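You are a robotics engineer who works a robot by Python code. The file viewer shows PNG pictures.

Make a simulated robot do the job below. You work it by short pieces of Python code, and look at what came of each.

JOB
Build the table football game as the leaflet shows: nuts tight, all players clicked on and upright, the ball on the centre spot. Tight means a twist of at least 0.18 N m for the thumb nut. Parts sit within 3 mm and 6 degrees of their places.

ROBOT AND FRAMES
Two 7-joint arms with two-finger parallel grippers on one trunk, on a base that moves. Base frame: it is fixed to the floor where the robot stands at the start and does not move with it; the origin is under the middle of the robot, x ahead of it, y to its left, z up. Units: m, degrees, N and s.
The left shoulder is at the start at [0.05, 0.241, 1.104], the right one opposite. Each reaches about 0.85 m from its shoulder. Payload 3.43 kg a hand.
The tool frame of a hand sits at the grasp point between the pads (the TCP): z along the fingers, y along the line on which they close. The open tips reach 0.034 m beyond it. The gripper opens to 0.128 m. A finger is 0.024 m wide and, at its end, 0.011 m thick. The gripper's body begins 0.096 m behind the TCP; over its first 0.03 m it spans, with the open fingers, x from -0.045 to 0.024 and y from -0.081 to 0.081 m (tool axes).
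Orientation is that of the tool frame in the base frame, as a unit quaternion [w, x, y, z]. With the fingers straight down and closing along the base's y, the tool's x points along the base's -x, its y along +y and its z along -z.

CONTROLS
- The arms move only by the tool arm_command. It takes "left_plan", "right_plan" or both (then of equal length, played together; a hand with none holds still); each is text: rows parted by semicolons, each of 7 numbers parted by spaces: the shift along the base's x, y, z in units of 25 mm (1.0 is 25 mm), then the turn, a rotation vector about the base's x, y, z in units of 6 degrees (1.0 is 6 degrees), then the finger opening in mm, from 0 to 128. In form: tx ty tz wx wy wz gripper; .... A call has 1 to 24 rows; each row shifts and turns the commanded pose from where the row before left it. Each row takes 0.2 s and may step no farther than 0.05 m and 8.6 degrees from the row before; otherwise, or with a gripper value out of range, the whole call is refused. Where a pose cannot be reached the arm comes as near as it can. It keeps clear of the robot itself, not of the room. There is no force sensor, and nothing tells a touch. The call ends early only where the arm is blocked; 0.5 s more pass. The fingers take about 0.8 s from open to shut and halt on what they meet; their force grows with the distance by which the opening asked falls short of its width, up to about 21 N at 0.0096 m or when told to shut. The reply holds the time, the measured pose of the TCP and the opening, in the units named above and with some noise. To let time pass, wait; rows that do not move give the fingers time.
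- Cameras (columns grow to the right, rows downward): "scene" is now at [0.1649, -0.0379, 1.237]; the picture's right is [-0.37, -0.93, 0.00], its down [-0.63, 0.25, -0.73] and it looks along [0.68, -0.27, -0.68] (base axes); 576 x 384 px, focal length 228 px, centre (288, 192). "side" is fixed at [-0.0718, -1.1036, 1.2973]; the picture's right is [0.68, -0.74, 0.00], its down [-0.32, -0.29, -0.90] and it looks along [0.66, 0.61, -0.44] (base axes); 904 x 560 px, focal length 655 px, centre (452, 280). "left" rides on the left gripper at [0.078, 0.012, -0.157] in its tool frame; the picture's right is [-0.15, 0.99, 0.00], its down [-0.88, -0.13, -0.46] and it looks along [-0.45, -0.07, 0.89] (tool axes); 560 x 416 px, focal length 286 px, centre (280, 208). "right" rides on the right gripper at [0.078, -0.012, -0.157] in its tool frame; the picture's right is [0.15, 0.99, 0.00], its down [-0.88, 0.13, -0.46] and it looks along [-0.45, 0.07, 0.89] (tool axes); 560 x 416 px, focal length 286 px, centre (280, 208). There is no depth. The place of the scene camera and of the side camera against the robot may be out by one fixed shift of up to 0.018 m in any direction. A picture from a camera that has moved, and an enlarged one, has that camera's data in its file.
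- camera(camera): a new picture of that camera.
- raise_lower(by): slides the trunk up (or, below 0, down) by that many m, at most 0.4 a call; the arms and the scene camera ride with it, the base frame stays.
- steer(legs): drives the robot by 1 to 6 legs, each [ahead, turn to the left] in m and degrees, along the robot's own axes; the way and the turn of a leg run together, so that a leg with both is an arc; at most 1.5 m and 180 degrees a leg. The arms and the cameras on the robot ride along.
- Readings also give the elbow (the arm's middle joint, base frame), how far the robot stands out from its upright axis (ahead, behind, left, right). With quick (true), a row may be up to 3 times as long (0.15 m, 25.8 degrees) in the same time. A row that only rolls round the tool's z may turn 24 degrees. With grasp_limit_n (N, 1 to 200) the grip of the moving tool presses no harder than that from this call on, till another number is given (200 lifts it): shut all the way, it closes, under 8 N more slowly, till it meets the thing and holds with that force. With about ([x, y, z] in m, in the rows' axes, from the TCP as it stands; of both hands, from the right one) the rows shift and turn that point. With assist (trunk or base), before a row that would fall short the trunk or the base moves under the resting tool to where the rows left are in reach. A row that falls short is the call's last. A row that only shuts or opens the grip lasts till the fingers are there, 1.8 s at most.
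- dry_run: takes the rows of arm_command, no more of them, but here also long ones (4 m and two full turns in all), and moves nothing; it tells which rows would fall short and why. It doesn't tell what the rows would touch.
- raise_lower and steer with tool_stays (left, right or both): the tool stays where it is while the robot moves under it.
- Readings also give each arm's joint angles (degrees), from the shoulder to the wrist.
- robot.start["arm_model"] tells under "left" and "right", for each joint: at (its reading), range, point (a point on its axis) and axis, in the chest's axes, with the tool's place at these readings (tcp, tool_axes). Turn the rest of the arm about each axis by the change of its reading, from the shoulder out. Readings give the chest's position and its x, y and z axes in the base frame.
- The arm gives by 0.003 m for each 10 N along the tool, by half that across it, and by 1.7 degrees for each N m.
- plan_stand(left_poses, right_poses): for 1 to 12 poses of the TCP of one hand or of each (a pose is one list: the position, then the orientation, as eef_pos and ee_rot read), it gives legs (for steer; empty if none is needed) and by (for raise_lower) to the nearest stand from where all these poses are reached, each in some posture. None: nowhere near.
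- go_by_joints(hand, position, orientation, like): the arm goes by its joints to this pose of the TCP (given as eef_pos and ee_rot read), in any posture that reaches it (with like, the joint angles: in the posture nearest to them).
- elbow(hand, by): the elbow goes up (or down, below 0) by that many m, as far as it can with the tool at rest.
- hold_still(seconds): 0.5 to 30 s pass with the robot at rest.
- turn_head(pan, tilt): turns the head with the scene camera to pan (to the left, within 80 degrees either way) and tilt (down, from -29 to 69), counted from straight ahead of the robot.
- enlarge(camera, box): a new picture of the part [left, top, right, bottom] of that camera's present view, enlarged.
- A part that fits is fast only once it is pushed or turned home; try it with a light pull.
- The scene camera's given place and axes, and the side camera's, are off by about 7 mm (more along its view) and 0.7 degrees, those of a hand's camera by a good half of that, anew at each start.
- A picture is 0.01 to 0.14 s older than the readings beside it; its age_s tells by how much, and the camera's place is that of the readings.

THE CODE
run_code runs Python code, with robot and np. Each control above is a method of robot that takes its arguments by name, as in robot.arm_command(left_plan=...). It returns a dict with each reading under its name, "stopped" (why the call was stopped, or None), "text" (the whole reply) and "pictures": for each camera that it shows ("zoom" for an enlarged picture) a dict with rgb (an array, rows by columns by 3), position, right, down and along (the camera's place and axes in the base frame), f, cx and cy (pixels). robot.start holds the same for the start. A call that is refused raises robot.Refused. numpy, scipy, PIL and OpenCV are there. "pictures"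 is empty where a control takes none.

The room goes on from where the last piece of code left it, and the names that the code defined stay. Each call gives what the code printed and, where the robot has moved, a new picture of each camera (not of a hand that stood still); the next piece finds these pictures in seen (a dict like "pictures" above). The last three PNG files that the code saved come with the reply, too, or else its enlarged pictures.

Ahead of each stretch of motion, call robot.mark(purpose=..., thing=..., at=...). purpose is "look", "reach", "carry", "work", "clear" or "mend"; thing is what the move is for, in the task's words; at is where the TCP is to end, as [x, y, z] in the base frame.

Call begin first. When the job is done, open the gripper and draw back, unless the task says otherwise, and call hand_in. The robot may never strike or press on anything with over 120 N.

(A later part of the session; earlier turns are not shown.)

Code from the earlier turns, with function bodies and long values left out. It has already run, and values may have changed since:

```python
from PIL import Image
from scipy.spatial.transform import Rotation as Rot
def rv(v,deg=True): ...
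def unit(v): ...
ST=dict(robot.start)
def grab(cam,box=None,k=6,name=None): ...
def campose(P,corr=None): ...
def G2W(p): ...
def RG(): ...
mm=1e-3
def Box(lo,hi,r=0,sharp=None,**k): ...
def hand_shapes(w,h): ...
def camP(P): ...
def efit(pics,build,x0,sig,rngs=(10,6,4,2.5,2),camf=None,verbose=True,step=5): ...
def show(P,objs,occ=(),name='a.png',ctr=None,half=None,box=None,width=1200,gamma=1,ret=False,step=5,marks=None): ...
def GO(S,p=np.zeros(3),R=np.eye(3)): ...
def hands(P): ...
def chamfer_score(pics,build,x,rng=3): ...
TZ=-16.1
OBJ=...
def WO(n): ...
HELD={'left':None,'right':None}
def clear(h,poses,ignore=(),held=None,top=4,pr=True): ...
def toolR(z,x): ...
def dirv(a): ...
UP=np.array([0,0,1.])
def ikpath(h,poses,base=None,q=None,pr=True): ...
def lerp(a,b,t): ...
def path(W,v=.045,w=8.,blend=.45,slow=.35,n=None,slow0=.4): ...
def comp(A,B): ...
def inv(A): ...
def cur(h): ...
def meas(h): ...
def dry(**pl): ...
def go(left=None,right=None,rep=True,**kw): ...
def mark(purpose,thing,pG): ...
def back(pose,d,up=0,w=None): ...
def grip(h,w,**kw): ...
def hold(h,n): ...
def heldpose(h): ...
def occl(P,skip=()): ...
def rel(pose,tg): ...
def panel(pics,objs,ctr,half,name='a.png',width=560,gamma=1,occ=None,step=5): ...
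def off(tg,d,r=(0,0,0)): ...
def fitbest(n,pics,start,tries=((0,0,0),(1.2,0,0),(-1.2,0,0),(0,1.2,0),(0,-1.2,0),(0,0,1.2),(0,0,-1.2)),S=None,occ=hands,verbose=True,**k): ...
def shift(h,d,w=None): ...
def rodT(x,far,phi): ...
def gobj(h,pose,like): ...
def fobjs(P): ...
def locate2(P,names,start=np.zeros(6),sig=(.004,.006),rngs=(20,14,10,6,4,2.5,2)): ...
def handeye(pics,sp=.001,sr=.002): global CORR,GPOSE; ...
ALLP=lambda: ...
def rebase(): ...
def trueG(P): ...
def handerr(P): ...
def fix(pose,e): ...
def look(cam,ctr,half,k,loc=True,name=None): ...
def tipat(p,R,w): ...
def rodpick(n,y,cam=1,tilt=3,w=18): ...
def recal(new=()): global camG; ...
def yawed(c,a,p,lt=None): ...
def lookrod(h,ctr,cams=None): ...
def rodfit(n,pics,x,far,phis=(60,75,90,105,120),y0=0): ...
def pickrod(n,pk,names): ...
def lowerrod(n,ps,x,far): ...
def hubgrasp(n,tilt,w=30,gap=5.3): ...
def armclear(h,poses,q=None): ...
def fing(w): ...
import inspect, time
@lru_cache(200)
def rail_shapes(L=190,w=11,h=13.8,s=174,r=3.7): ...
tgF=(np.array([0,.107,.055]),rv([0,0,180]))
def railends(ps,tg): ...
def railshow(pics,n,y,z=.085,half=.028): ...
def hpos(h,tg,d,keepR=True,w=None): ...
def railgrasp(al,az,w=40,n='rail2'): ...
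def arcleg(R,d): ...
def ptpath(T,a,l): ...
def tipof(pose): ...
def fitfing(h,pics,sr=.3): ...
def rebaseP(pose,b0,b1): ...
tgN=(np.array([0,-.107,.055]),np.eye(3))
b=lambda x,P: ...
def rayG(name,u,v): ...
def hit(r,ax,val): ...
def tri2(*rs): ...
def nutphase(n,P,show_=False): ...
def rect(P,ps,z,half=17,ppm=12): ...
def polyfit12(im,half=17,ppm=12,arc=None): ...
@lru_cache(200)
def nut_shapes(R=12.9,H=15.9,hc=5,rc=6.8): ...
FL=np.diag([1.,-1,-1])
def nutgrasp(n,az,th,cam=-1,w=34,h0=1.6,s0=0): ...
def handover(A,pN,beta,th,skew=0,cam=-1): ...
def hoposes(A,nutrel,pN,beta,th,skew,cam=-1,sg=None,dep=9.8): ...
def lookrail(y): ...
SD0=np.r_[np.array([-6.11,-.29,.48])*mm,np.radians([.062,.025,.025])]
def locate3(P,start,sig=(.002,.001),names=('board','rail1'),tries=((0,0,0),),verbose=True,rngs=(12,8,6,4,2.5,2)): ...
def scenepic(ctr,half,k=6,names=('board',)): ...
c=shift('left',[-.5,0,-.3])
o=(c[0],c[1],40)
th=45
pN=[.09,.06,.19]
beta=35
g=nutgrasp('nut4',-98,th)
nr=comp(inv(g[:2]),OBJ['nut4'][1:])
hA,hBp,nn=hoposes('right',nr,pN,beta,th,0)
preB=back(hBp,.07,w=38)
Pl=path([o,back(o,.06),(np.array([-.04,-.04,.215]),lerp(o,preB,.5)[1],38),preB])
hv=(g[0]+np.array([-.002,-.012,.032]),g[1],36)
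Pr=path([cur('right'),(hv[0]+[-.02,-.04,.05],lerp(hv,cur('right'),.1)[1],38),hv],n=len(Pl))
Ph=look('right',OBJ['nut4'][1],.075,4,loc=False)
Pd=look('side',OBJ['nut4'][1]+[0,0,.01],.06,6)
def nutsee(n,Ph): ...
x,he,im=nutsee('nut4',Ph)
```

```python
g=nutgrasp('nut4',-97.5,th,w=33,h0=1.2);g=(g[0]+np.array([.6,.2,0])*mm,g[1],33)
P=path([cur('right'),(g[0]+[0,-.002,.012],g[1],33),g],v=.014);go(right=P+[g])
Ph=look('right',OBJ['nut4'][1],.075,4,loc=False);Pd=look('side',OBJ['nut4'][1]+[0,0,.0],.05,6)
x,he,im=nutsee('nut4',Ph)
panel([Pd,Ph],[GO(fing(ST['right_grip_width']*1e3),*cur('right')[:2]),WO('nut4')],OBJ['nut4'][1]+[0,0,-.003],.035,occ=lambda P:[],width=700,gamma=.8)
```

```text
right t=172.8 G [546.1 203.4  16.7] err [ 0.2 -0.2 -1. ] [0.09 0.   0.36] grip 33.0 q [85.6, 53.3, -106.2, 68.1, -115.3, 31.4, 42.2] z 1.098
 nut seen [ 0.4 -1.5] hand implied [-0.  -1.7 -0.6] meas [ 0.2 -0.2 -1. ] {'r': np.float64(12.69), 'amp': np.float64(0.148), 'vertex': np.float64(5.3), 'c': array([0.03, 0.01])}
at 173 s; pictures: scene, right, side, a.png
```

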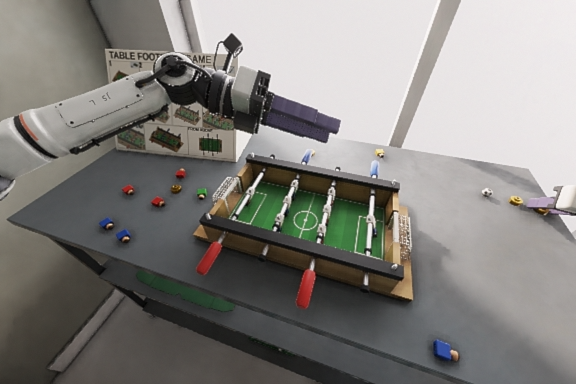

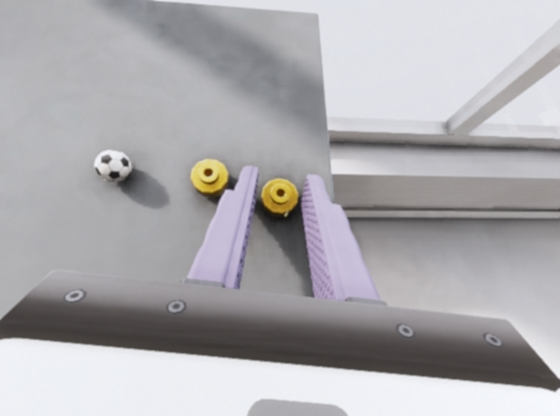

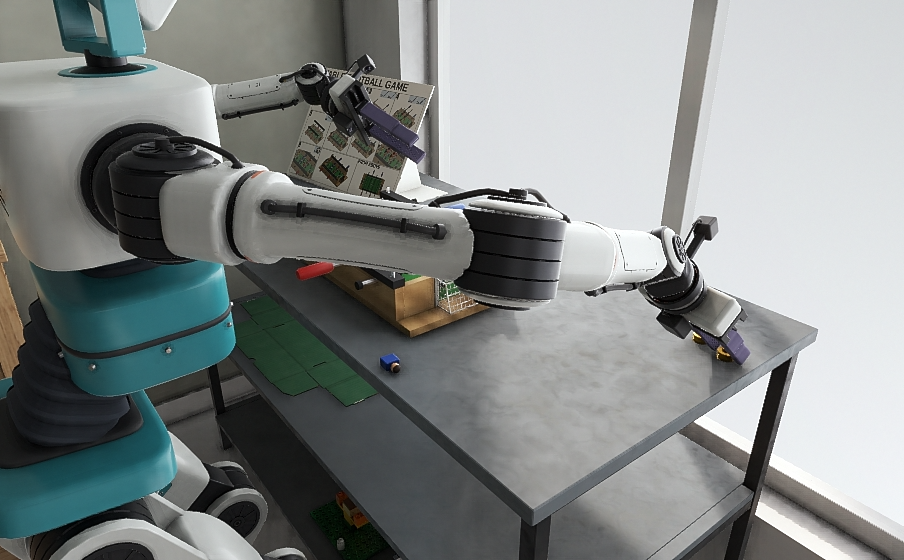

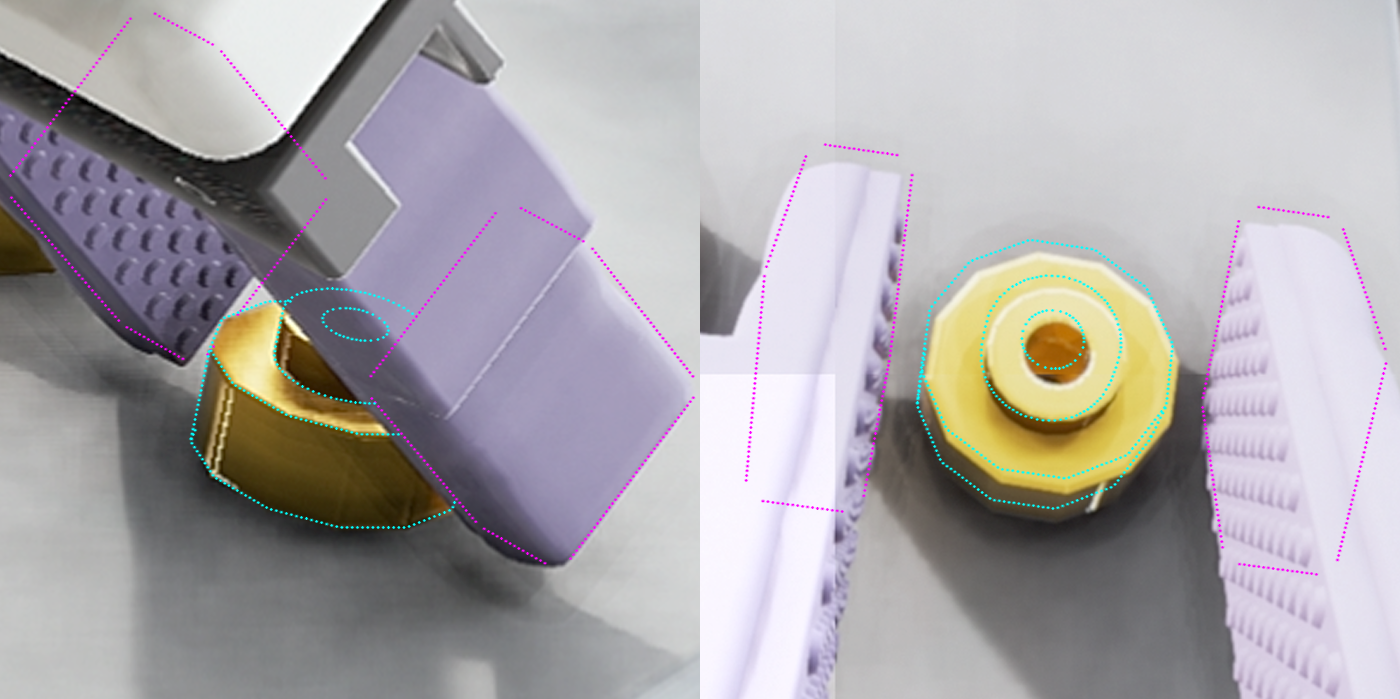

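```python
grip('right',0,grasp_limit_n=5);grip('right',0,grasp_limit_n=12)
OBJ['nut4'][1]=OBJ['nut4'][1]+np.array([.5,.1,.6])*mm;hold('right','nut4');nr=HELD['right'][1:]
hA,hBp,nn=hoposes('right',nr,pN,beta,th,0)
c=cur('right');P=path([c,(c[0]+[-.006,-.025,.06],c[1],0),(np.array([.33,.11,.2]),lerp(c,hA,.55)[1],0),hA]);print(len(P));clear('right',P,ignore=('table',));ikpath('right',P);dry(right=P)
Ph=look('right',OBJ['nut4'][1],.05,4,loc=False);show(Ph,[WO('nut4')],[],name='a.png',width=600)
```

```text
right t=174.2 G [545.9 204.   19.2] err [-0.   0.4  1.5] [0.09 0.   0.36] grip 25.0 q [85.7, 53.3, -106.1, 67.9, -115.0, 31.4, 41.9] z 1.098
 right t=174.7 G [545.9 204.   19.2] err [-0.   0.4  1.5] [0.09 0.   0.36] grip 24.9 q [85.7, 53.3, -106.1, 67.9, -115.0, 31.4, 41.9] z 1.098
17
 clear right ['fing-nut3 27@0', 'held-nut3 28@0']
 ik right maxerr 0.0@0 end [ 73.  44. -72.  93. -52.  39.  89.] min j4 73 j7 42..89 j6 36..69
 dry: every row is in reach
at 175 s; pictures: scene, right, side, a.png
```

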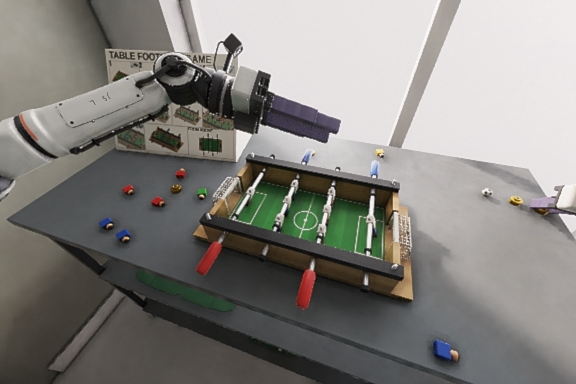

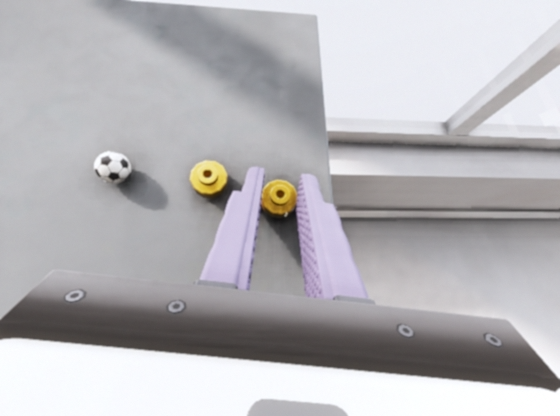

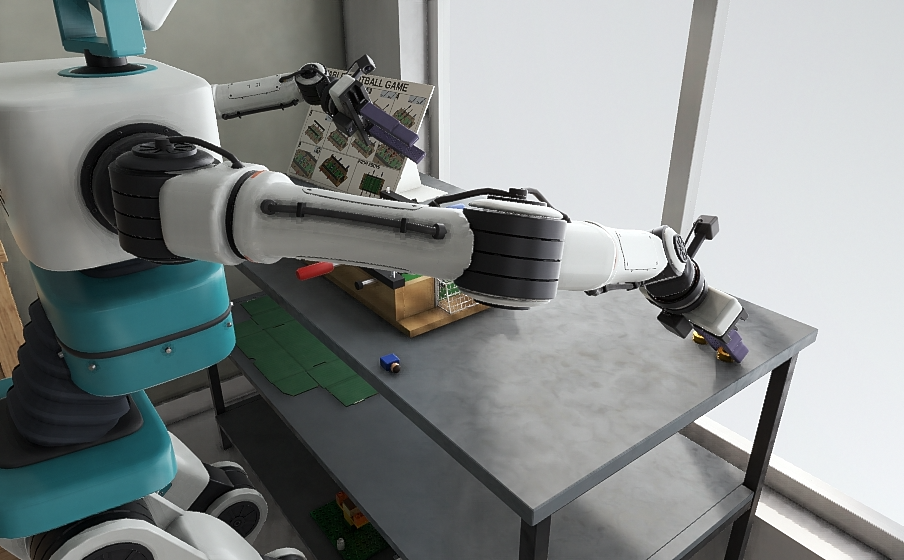

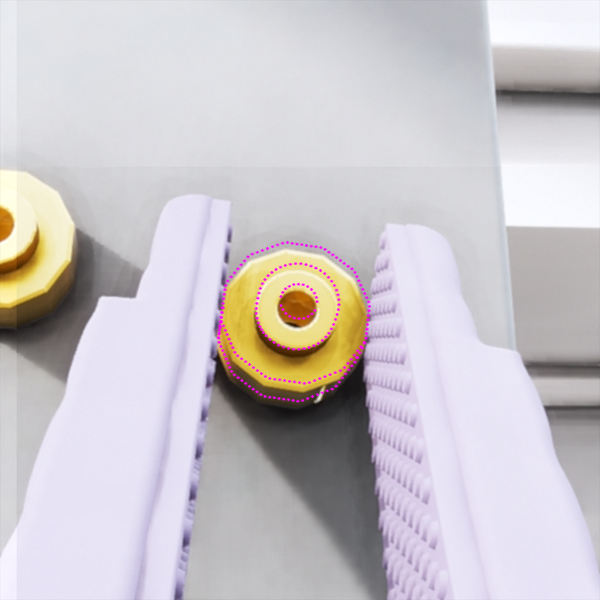

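```python
mark('carry','thumb nut',hA[0]);go(right=P+[P[-1]])
print(dry(left=path([cur('left'),hBp],v=.02)+[(hBp[0],hBp[1],25)]))
def handpic(h,ctr,half,k=4):
    """hand picture, camera pose tied to the commanded hand pose"""
    P=look(h,ctr,half,k,loc=False);o,R=campose(P);t=trueG(P);c=cur(h)
    dR=RG()@c[1]@t[1].T@RG().T;o2=G2W(c[0])+dR@(o-G2W(t[0]));P['d']=np.r_[o2-o,Rot.from_matrix(dR).as_rotvec()];return P
ctr=np.array(pN)
Pa=handpic('right',ctr,.05);Pb=handpic('left',ctr,.07);Ps=look('scene',ctr-[.02,0,0],.08,6,loc=False);Ps['d']=SD0.copy();Pd=look('side',ctr-[.02,0,0],.08,6)
def hoshow(pics,n,ps,ctr,half=.05):
    panel(pics,[GO(OBJ[n][0],*ps),GO(fing(ST['right_grip_width']*1e3),*cur('right')[:2]),GO(fing(ST['left_grip_width']*1e3),*cur('left')[:2])],ctr,half,occ=lambda P:[],width=480,gamma=.8)
hoshow([Pa,Pb,Ps,Pd],'nut4',heldpose('right'),ctr-[.015,0,0])
```

```text
right t=178.8 G [122.2  57.2 194.1] err [ 0.9 -0.6  1.1] [ 0.02 -0.01 -0.09] grip 24.7 q [79.6, 45.3, -82.5, 92.7, -41.5, 34.5, 82.3] z 1.104
 dry: every row is in reach
True
at 179 s; pictures: scene, right, side, a.png
```

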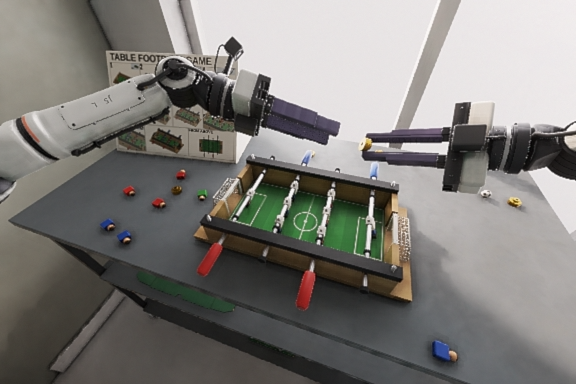

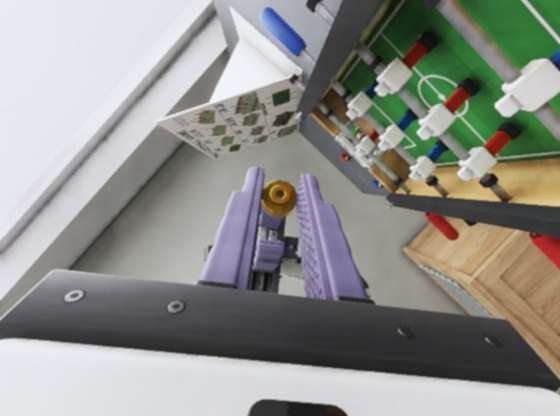

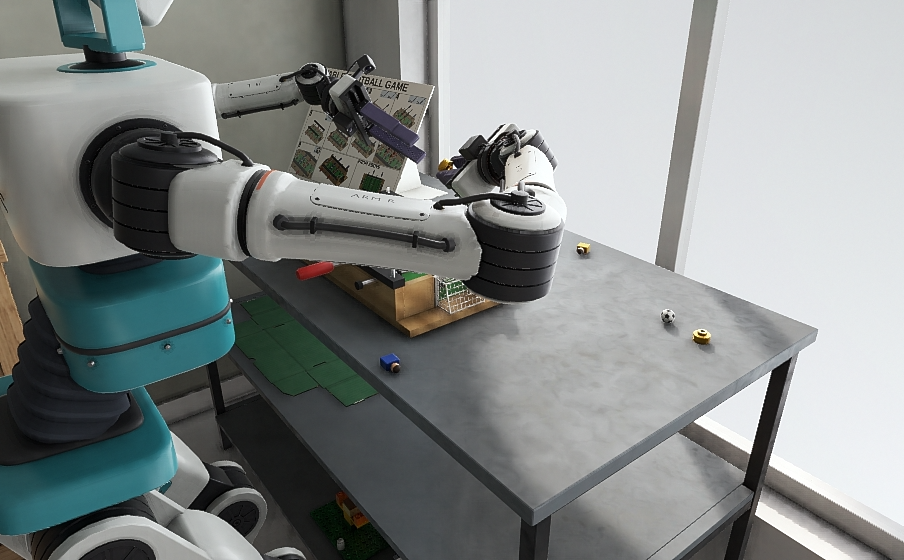

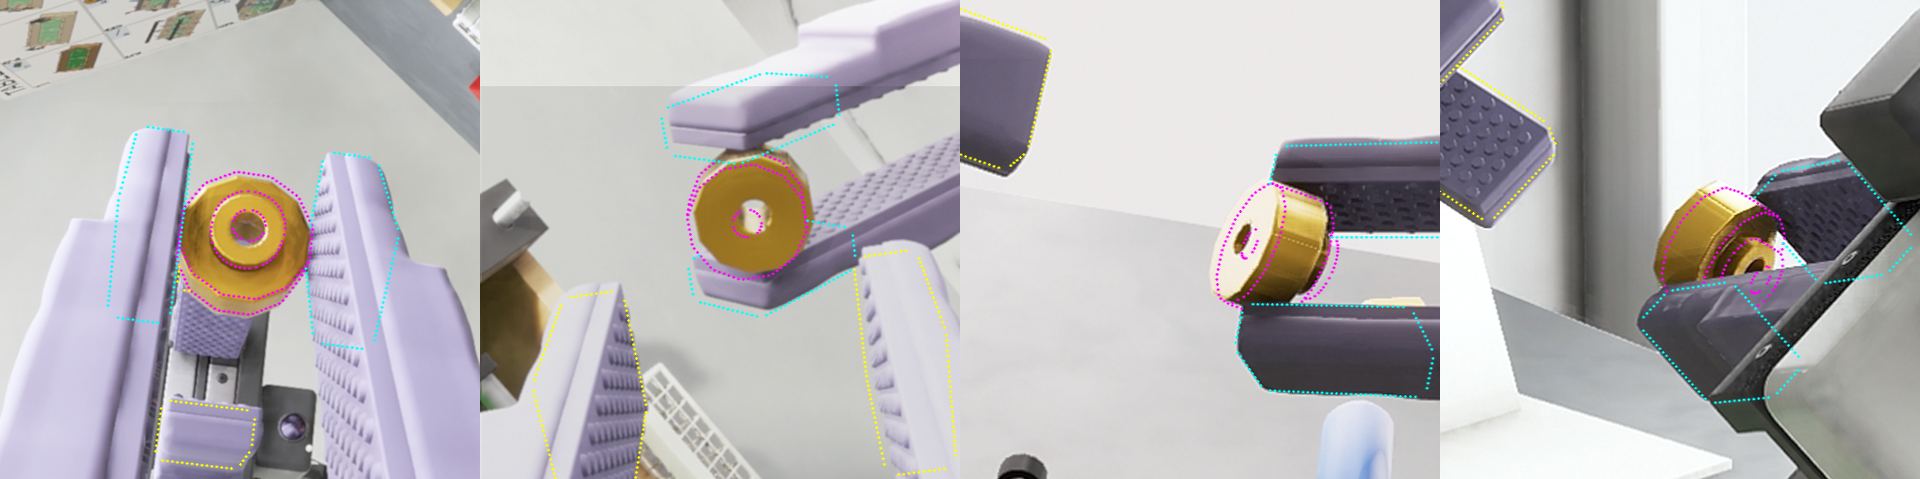

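```python
def tiehand(P,h,e):
    o,R=campose(P);t=trueG(P);c=cur(h);dR=RG()@c[1]@t[1].T@RG().T;o2=G2W(c[0]+e*mm)+dR@(o-G2W(t[0]));return o2,dR@R
def jointfit(n,pics,start,hs=('left','right'),sr=2.,tries=6,pr=True,extra_occ=()):
    """object pose (6) and true-minus-command shift of each hand, from all views; hand cameras ride on their hands"""
    S=OBJ[n][0];p,R=start;F={h:fing(ST[h+'_grip_width']*1e3) for h in hs};C={h:cur(h) for h in hs}
    e=lambda x,h:x[6+3*hs.index(h):9+3*hs.index(h)]
    body={h:[Box([-18,s*ST[h+'_grip_width']*500,-96],[12,s*(ST[h+'_grip_width']*500+17),0],fit=False) for s in(1,-1)]+hand_shapes(ST[h+'_grip_width'],h)[4:] for h in hs}
    def b(x,P):
        fo=[GO(S,p+x[:3]*mm,rv(x[3:6])@R)];oc=list(extra_occ)
        for h in hs:
            o=GO(F[h],C[h][0]+e(x,h)*mm,C[h][1]);(oc if P['cam']==h else fo).append(o);oc.append(GO(body[h],C[h][0]+e(x,h)*mm,C[h][1]))
        return fo,oc
    cf=lambda x,P:tiehand(P,P['cam'],e(x,P['cam'])) if P['cam'] in hs else camP(P)
    sg=[2.5]*3+[sr]*3+[1.5]*(3*len(hs));rs=np.random.RandomState(1);out=[]
    def setc(x):
        for P in pics:
            if P['cam'] in hs: o,Rr=campose(P);o2,R2=cf(x,P);P['d']=np.r_[o2-o,Rot.from_matrix(R2@Rr.T).as_rotvec()]
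    for t in range(tries):
        x0=np.zeros(len(sg)) if t==0 else rs.randn(len(sg))*np.array(sg)*.4
        x=efit(pics,b,x0,sg,rngs=(12,8,6,4,3,2),camf=cf,verbose=False,step=4);setc(x);out.append((chamfer_score(pics,b,x),x))
    out.sort(key=lambda t:-t[0]);x=out[0][1];setc(x)
    if pr: print(' joint',[round(o[0]) for o in out],'obj',x[:6].round(1),{h:e(x,h).round(1) for h in hs},'2nd diff %.1f'%np.abs(out[1][1]-x)[[0,1,2,*range(6,len(sg))]].max())
    return (p+x[:3]*mm,rv(x[3:6])@R),{h:e(x,h) for h in hs}
def jshow(pics,n,ps,E,ctr,half=.04,extra=()):
    panel(pics,[GO(OBJ[n][0],*ps)]+[GO(fing(ST[h+'_grip_width']*1e3),cur(h)[0]+E[h]*mm,cur(h)[1]) for h in E]+list(extra),ctr,half,occ=lambda P:[],width=min(600,1900//len(pics)),gamma=.8)
t0=time.time();ps,E=jointfit('nut4',[Pa,Pb,Ps,Pd],heldpose('right'));print(time.time()-t0);jshow([Pa,Pb,Ps,Pd],'nut4',ps,E,ctr-[.015,0,0],.05)
```

```text
 joint [655, 648, 637, 629, 560, 518] obj [-1.6 -0.6  1.4 -1.5  0.6 -0. ] {'left': array([ 0.1, -0.5, -1.2]), 'right': array([-3.5,  0.8, -0.1])} 2nd diff 2.4
4.527384042739868
at 179 s; pictures: a.png
```

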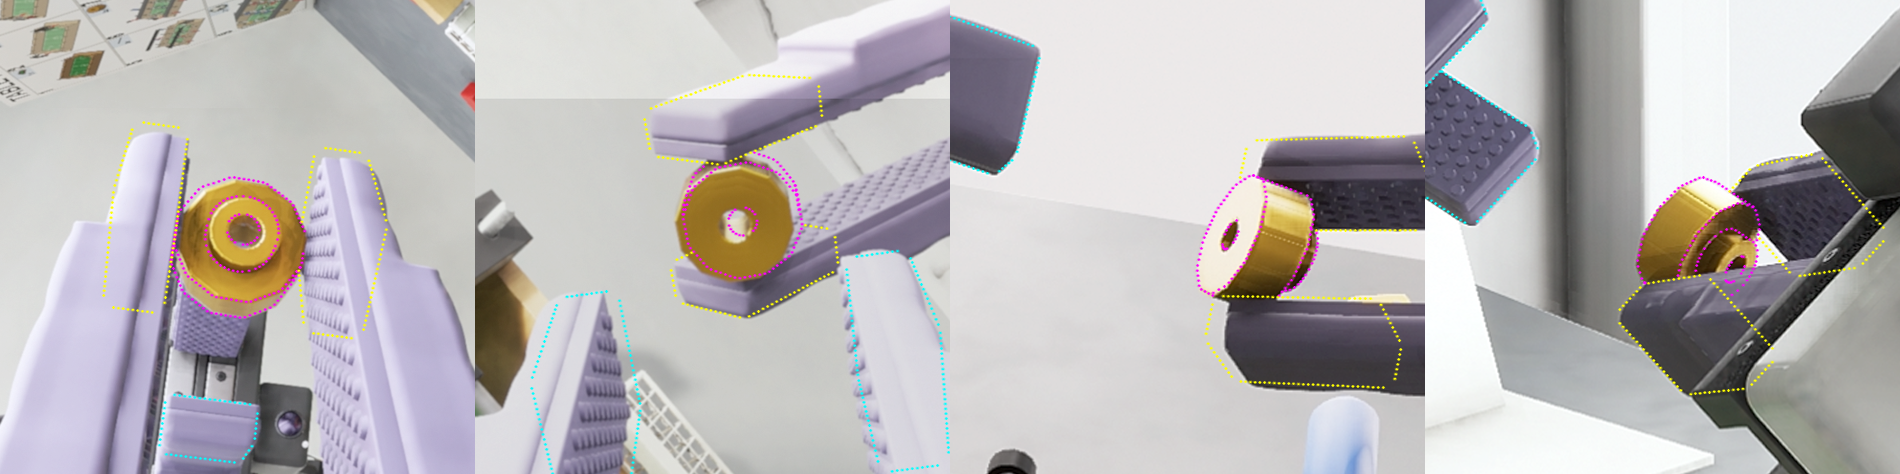

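```python
def takepose(ps,RBhint,dep=9.3,w=34):
    z=-ps[1][:,2];RB=toolR(z,RBhint[:,0]);return (ps[0]+ps[1][:,2]*(.0159-dep*mm+.034),RB,w)
ps=(ps[0],heldpose('right')[1])
t=takepose(ps,hBp[1]);t=(t[0]-E['left']*mm,t[1],34);print(rel(t,hBp))
mark('reach','thumb nut',t[0]);P=path([cur('left'),back(t,.02,w=34),t],v=.022);go(left=P+[t])
def hopics(ctr):
    Ps=look('scene',ctr,.05,6,loc=False);Ps['d']=SD0.copy()
    return [handpic('right',ctr,.05),handpic('left',ctr,.05),Ps,look('side',ctr,.05,6)]
pics=hopics(ctr);hoshow(pics,'nut4',ps,ctr,.036)
```

```text
(array([-2.1711, -0.1961,  2.7436]), array([-0.    , -0.0002, -0.0002]))
 left t=180.2 G [ 61.8  53.6 201.6] err [ 1.4  0.3 -0.5] [-0.01 -0.2  -0.14] grip 33.5 q [70.8, 45.3, -68.6, 93.2, -52.5, 41.4, -0.7] z 1.104
at 180 s; pictures: scene, left, side, a.png
```

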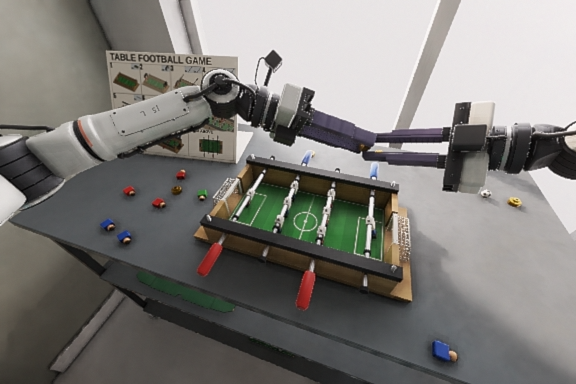

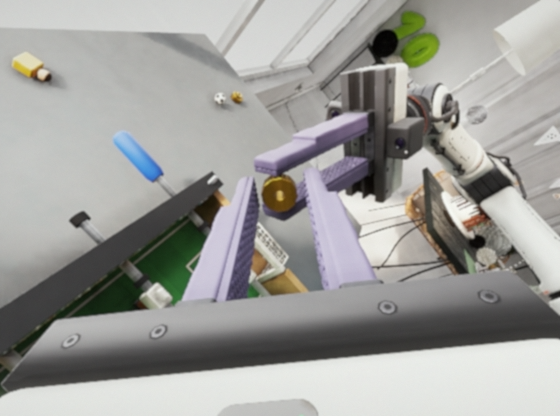

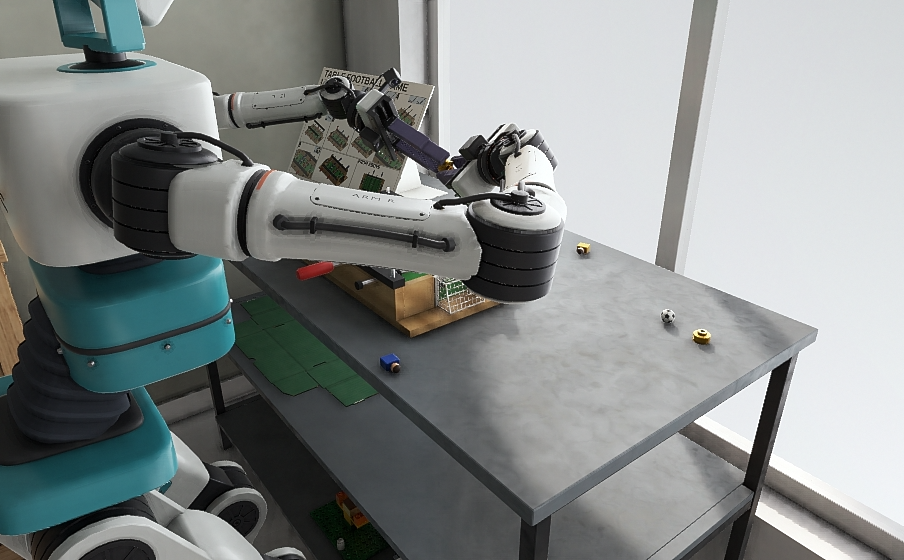

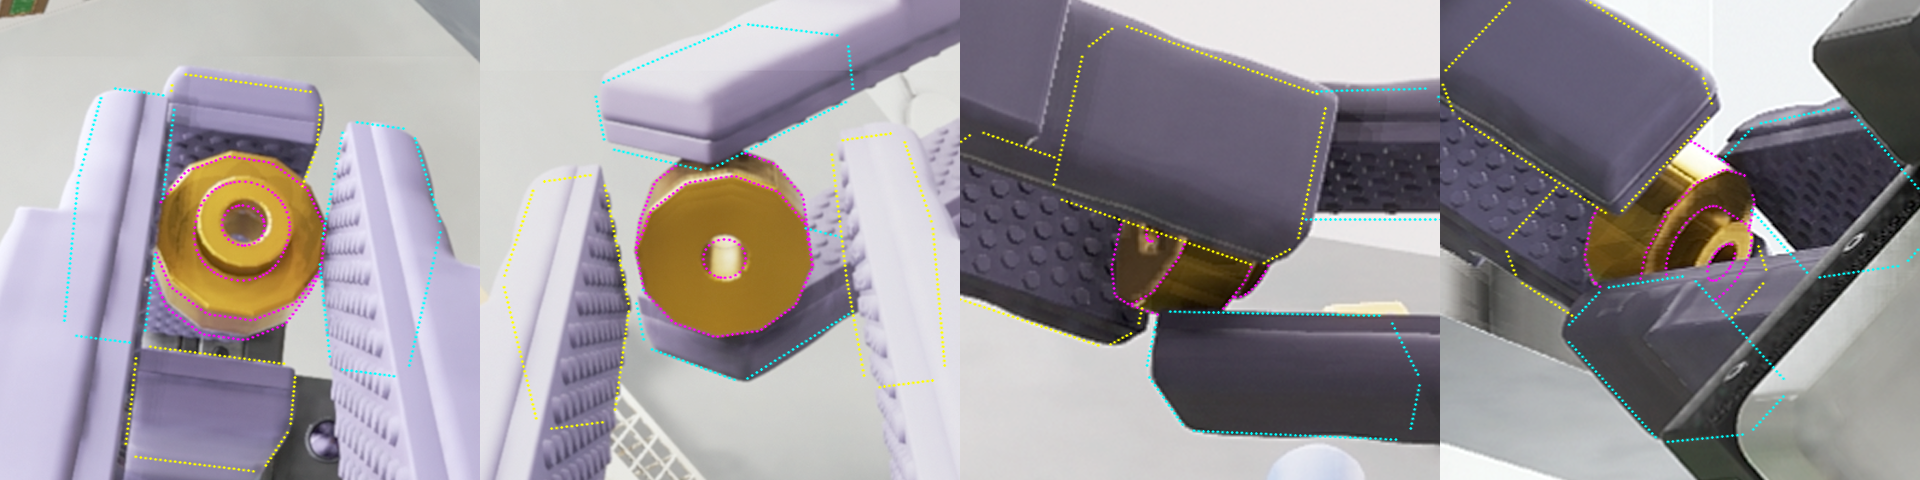

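```python
def inhand(h,ps,e=np.zeros(3)):
    c=cur(h);p,R=comp(inv((c[0]+e*mm,c[1])),ps);w=p+R[:,2]*.0159;ax=-R[:,2]
    print(' nut in',h,'wide face xy',(w[:2]*1e3).round(2),'depth %.1f'%(34-w[2]*1e3),'tilt xy',np.degrees(ax[:2]).round(1));return p,R
ps2,E2=jointfit('nut4',pics,ps,sr=1.,tries=5);inhand('left',ps2,E2['left']);jshow(pics,'nut4',ps2,E2,ctr,.036)
```

```text
joint [632, 611, 611, 531, 525] obj [ 0.2 -0.  -0.  -0.5 -0.2  0.6] {'left': array([ 1.4, -0.1,  0.6]), 'right': array([-0.8,  0.7,  0.3])} 2nd diff 1.0
 nut in left wide face xy [-1.49 -1.52] depth 9.9 tilt xy [ 0.4 -0.2]
at 180 s; pictures: a.png
```

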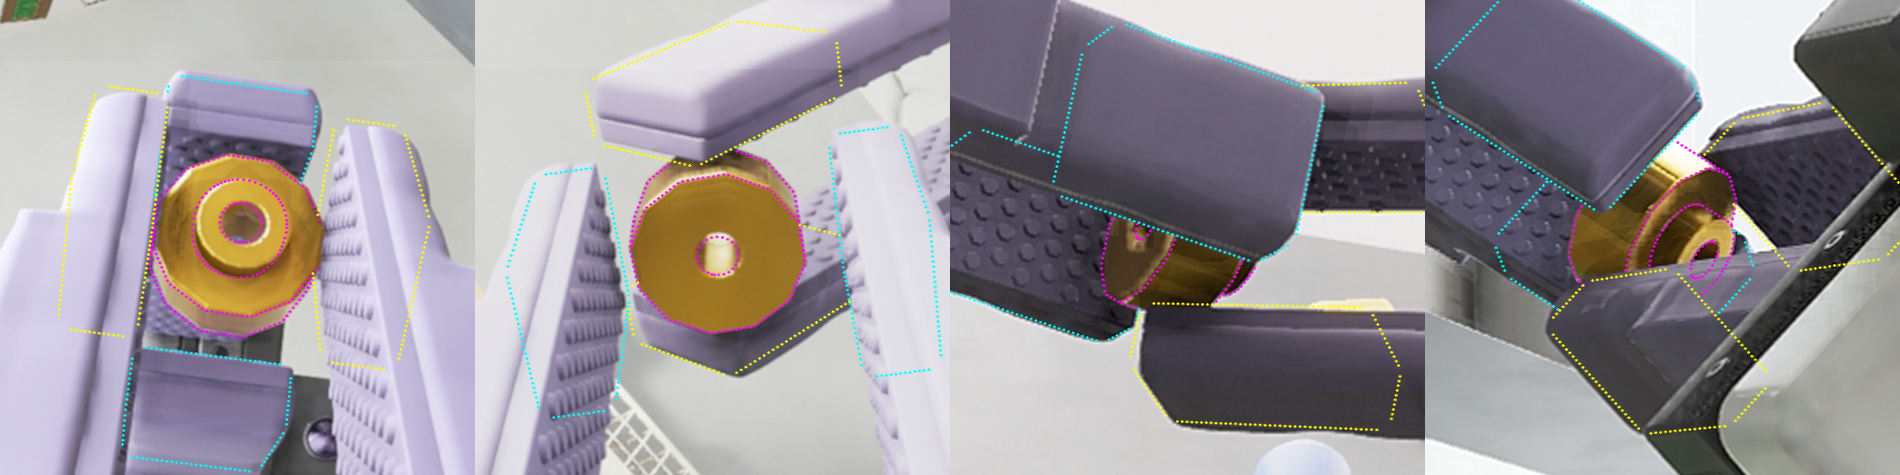

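```python
c=cur('left');p=(c[0]+c[1]@np.array([-1.4,-1.1,0])*mm,c[1],30);go(left=[p,p],rep=False,grasp_limit_n=5);grip('left',0,grasp_limit_n=5);grip('left',0,grasp_limit_n=12)
pics=hopics(ctr);ps2,E2=jointfit('nut4',pics,ps,sr=1.,tries=5);inhand('left',ps2,E2['left']);jshow(pics,'nut4',ps2,E2,ctr,.036)
```

```text
left t=181.6 G [ 60.   51.8 200.2] err [ 0.  -0.9 -0.3] [ 0.02 -0.25 -0.17] grip 25.3 q [70.5, 45.5, -68.5, 93.4, -52.5, 41.2, -0.8] z 1.104
 left t=182.1 G [ 60.   51.9 200.1] err [ 0.  -0.8 -0.4] [-0.07 -0.23 -0.05] grip 24.7 q [70.5, 45.4, -68.5, 93.4, -52.5, 41.2, -0.8] z 1.104
 joint [566, 562, 544, 527, 525] obj [ 1.1 -0.6  0.2 -0.8 -0.7 -0.3] {'left': array([ 1.8, -0.3, -0.3]), 'right': array([-0.7,  0.4,  0.8])} 2nd diff 0.2
 nut in left wide face xy [0.3  0.48] depth 9.8 tilt xy [-0.1  0.7]
at 182 s; pictures: scene, left, side, a.png
```

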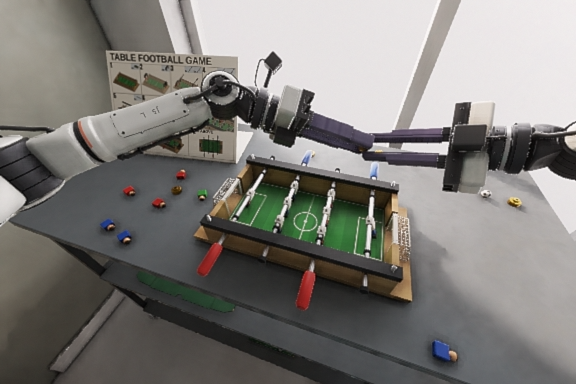

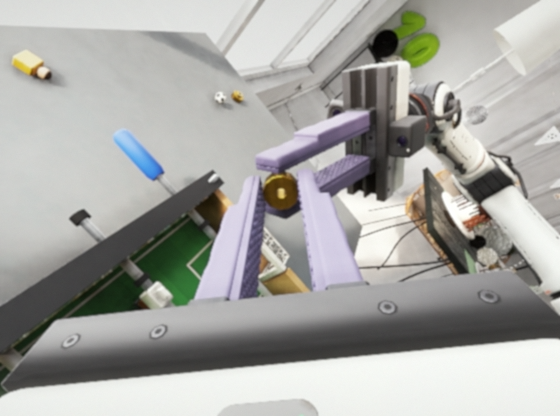

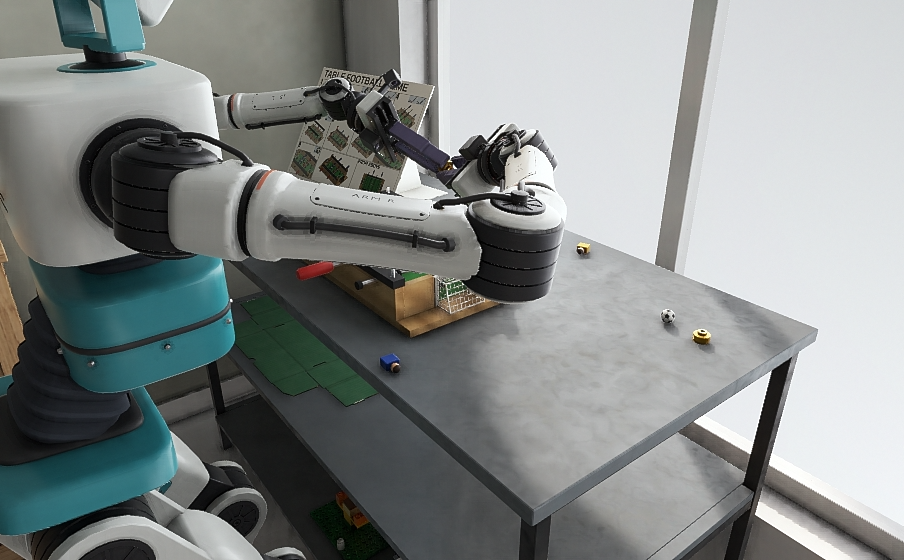

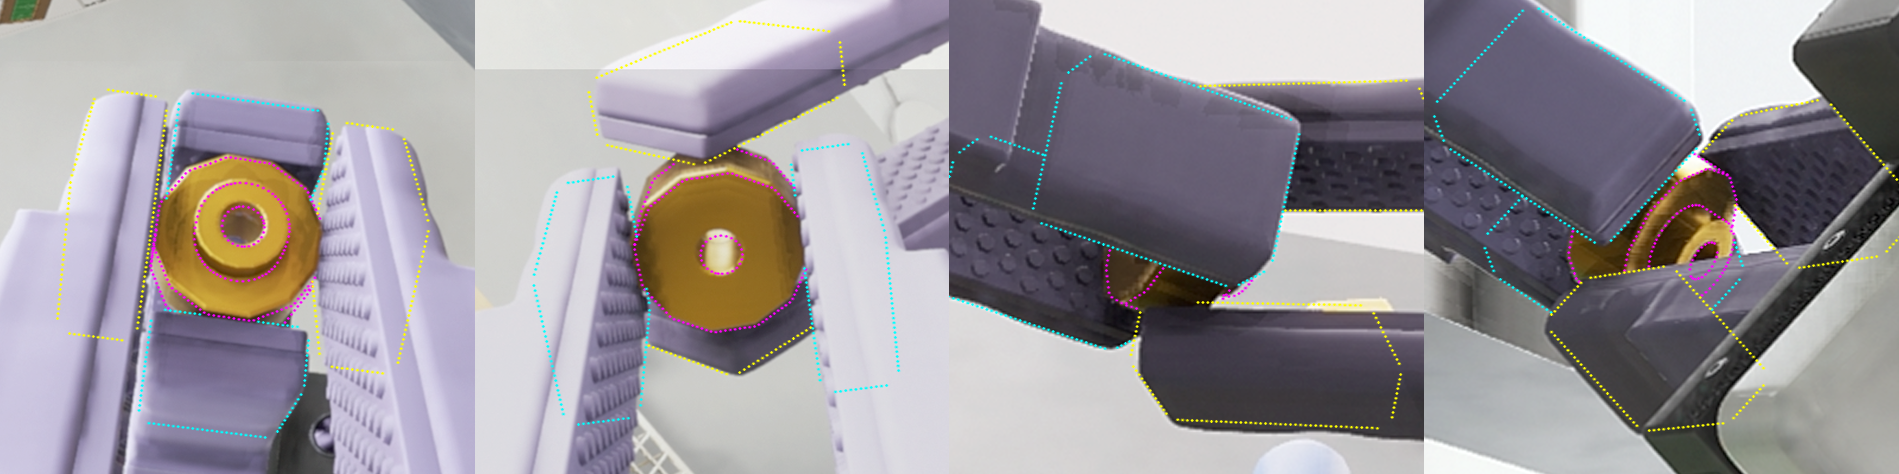

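```python
def nutrel(x=0,y=0,dep=9.8): return np.array([x*mm,y*mm,.034-dep*mm+.0159]),rv([0,0,15])@FL
HELD['right']=None;HELD['left']=('nut4',*nutrel(.3,0,9.8));OBJ['nut4'][1:]=heldpose('left')
STUD={'NL':(-.174,-.107),'FL':(-.174,.107),'NR':(.174,-.107),'FR':(.174,.107)}
def overstud(h,s,az,z,w=0):
    R=toolR(-UP,dirv(az));return (np.array([*STUD[s],z*mm])-R@HELD[h][1],R,w)
cr=cur('right');o=(cr[0],cr[1],42);Wr=[o,(cr[0]+.045*unit(-cr[1][:,2]*.8-cur('left')[1][:,2]*-.5),cr[1],42)]
hv=overstud('left','NL',130,94);c=cur('left')
Pl=path([c,back(c,.035,.005,0),(np.array([-.12,-.06,.2]),lerp(c,hv,.75)[1],0),back(hv,.025,w=0),hv],w=8.3);Pr=path(Wr,n=4)
print(len(Pl));clear('left',Pl);Q,E_=ikpath('left',Pl);dry(left=Pl,right=Pr+[Pr[-1]]*(len(Pl)-len(Pr)))
Image.fromarray(np.zeros((8,8,3),np.uint8)).save('a.png')
```

```text
14
 clear left ['held-board 13@13', 'fing-board 19@13', 'held-rail2 25@13', 'fing-rail2 31@13']
 ik left maxerr 0.0@13 end [ 99.  63. -89. 119. -81.  96.  97.] min j4 95 j7 -1..97 j6 43..98
 dry: every row is in reach
at 182 s; pictures: scene, side, a.png
```

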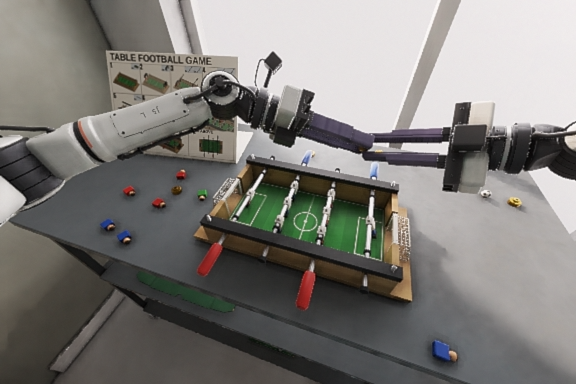

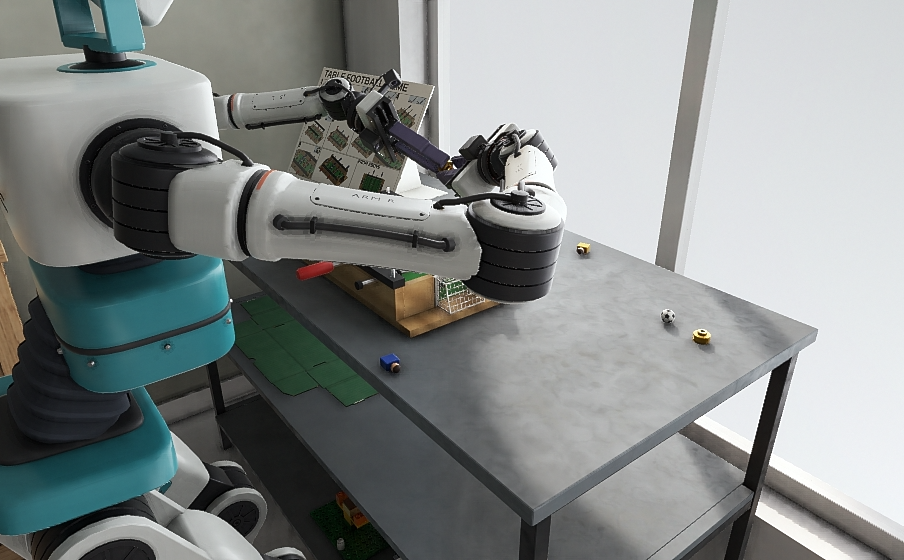

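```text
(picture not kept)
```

```python
hv=overstud('left','NL',135,94)
Pl=path([c,back(c,.035,.005,0),(np.array([-.12,-.06,.2]),lerp(c,hv,.75)[1],0),back(hv,.025,w=0),hv],w=8.3)
mark('carry','thumb nut',hv[0]);grip('right',42);go(left=Pl+[hv],right=Pr)
st=np.array([*STUD['NL'],.085])
Ps=scenepic([0.0,-.02,.06],(.28,.17));Ph=look('left',st,.1,3,loc=False);Pr_=look('right',st,.06,6,loc=False)
hoshow([Ps,Ph,Pr_],'nut4',heldpose('left'),st,.04)
```

```text
right t=182.9 G [122.5  57.1 194.2] err [ 1.1 -0.7  1.2] [ 0.11 -0.04  0.04] grip 42.1 q [79.7, 45.4, -82.5, 92.7, -41.5, 34.5, 82.4] z 1.104
 left t=186.4 G [-172.7 -106.3  133.6] err [ 1.1  0.9 -0.5] [ 0.25  0.26 -0.16] grip 24.7 q [104.4, 62.7, -94.5, 119.1, -80.5, 94.1, 101.3] z 1.102
 right t=186.4 G [167.   54.5 196.9] err [ 0.9 -0.8  0.4] [ 0.11 -0.04  0.04] grip 42.1 q [78.2, 50.9, -79.6, 92.8, -38.7, 39.9, 78.7] z 1.102
 locate scene [-5.83 -0.31  0.75] [0.051 0.076 0.026] [1496, 1498, 1496]
at 186 s; pictures: scene, right, left, side, a.png
```

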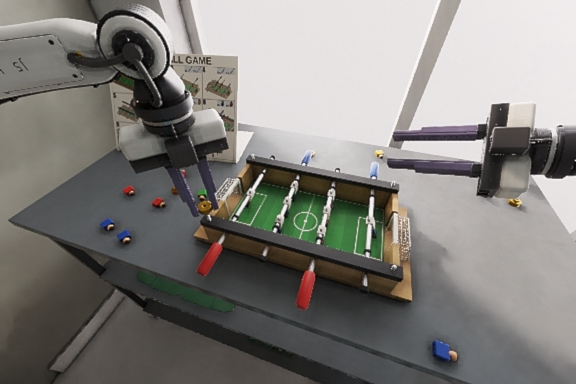

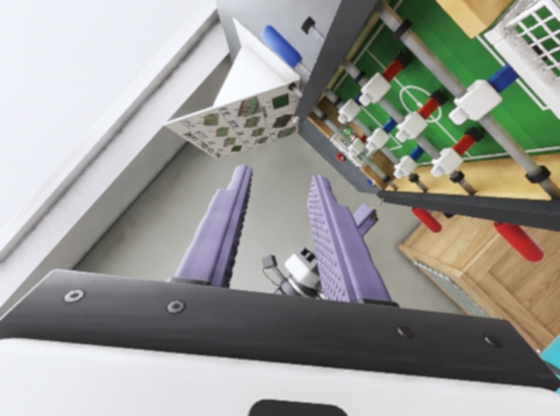

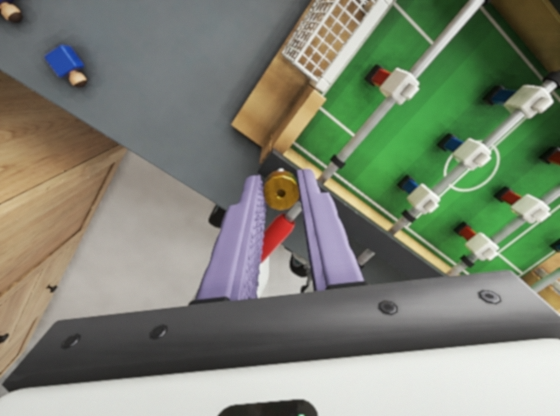

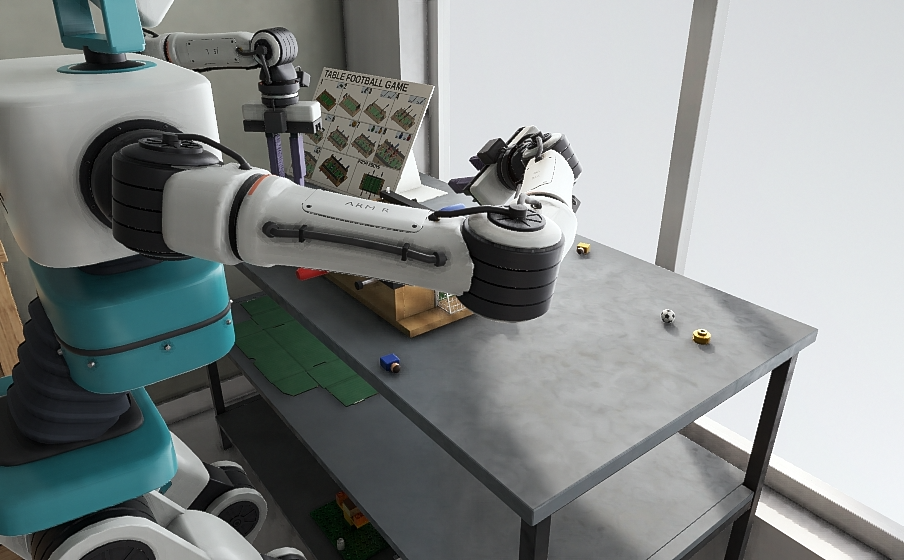

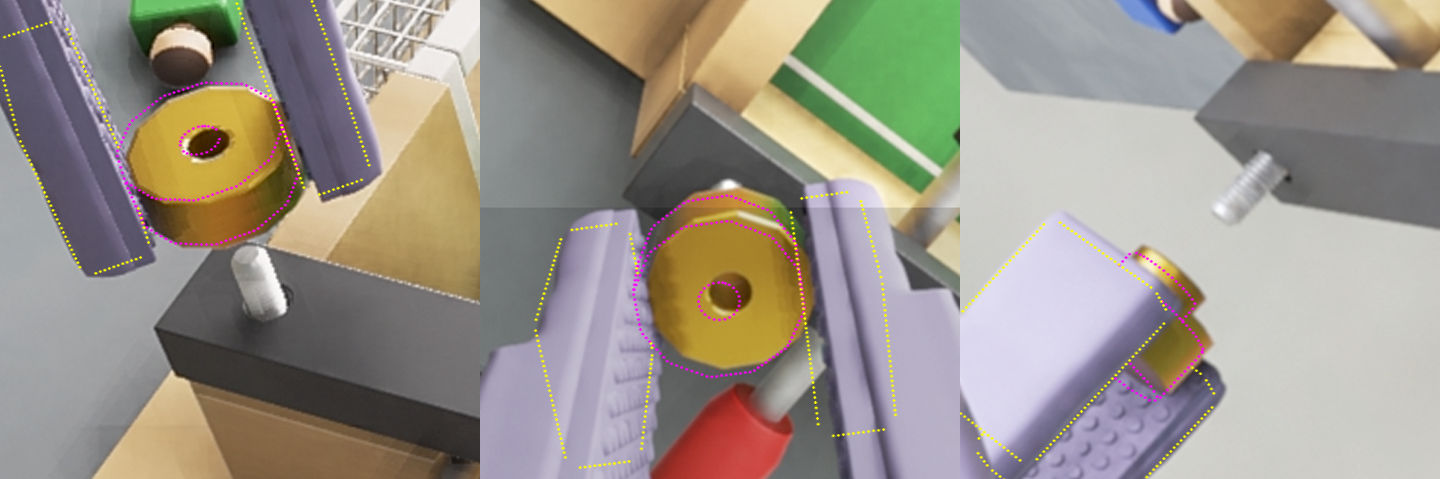

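```python
OBJ['rail2'][1:]=off(tgN,[.4,0,0]);OBJ['rail1'][1:]=off(tgF,[-.5,0,0])
BN=('board','rail1','rail2')
T7=((0,0,0),(1.5,0,0),(-1.5,0,0),(0,1.5,0),(0,-1.5,0),(0,0,1.5),(0,0,-1.5))
def hcam(h,ctr,half,k,box=None,tries=T7):
    P=look(h,ctr,half,k,loc=False) if box is None else grab(h,box,k)
    occl(P);locate3(P,np.zeros(6),sig=(.002,.004),names=BN,tries=tries,rngs=(16,10,6,4,2.5,2));return P
Ph=hcam('left',0,0,3,box=[200,0,560,280]);Pr_=hcam('right',0,0,5,box=[290,20,520,250])
def nutfit(n,pics,start,sr=1.):
    ps=fitbest(n,pics,start,sr=sr,step=3);return ps
def nutrep(ps,s):
    d=(ps[0]-[*STUD[s],0])*1e3;print(' nut collar: dx,dy',d[:2].round(2),'z %.2f'%d[2],'tilt',np.degrees(ps[1][:2,2]).round(1));return d
for pp in([Ps,Ph,Pr_],[Ps,Ph],[Ps,Pr_],[Ph,Pr_]): ps=nutfit('nut4',pp,heldpose('left'));nutrep(ps,'NL')
ps=nutfit('nut4',[Ps,Ph,Pr_],heldpose('left'))
def nutshow(pics,n,ps,s,half=.03,z=.085): panel(pics,[GO(OBJ[n][0],*ps),WO('board'),WO('rail2' if s[0]=='N' else 'rail1')],[*STUD[s],z],half,width=min(560,1800//len(pics)),gamma=.8,step=4)
nutshow([Ps,Ph,Pr_],'nut4',ps,'NL',.035)
```

```text
locate left [-0.9   0.95  0.84] [-0.198  0.05  -0.001] [1067, 1069, 1067, 1069, 937, 937, 1068]
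 locate right [ 2.58 -0.9  -0.35] [ 0.15  -0.065  0.255] [1505, 1505, 1502, 1480, 1503, 1477, 1504]
 scores [202, 202, 202, 201, 201, 201, 201] spread [0. 0. 0. 0. 0. 0. 0.]
 nut collar: dx,dy [0.77 0.43] z 92.99 tilt [0.3 0.3]
 scores [181, 180, 180, 180, 180, 179, 179] spread [0. 0. 0. 0. 0. 0. 0.]
 nut collar: dx,dy [0.7  0.51] z 92.92 tilt [ 0.5 -0. ]
 scores [114, 114, 114, 114, 114, 114, 114] spread [0.  0.  0.1 0.  0.1 0.  0. ]
 nut collar: dx,dy [1.01 0.24] z 93.37 tilt [ 0.8 -0.2]
 scores [124, 124, 124, 124, 124, 124, 123] spread [0. 0. 0. 0. 0. 0. 0.]
 nut collar: dx,dy [0.76 0.28] z 93.08 tilt [0.2 0.9]
 scores [202, 202, 202, 201, 201, 201, 201] spread [0. 0. 0. 0. 0. 0. 0.]
at 186 s; pictures: a.png
```

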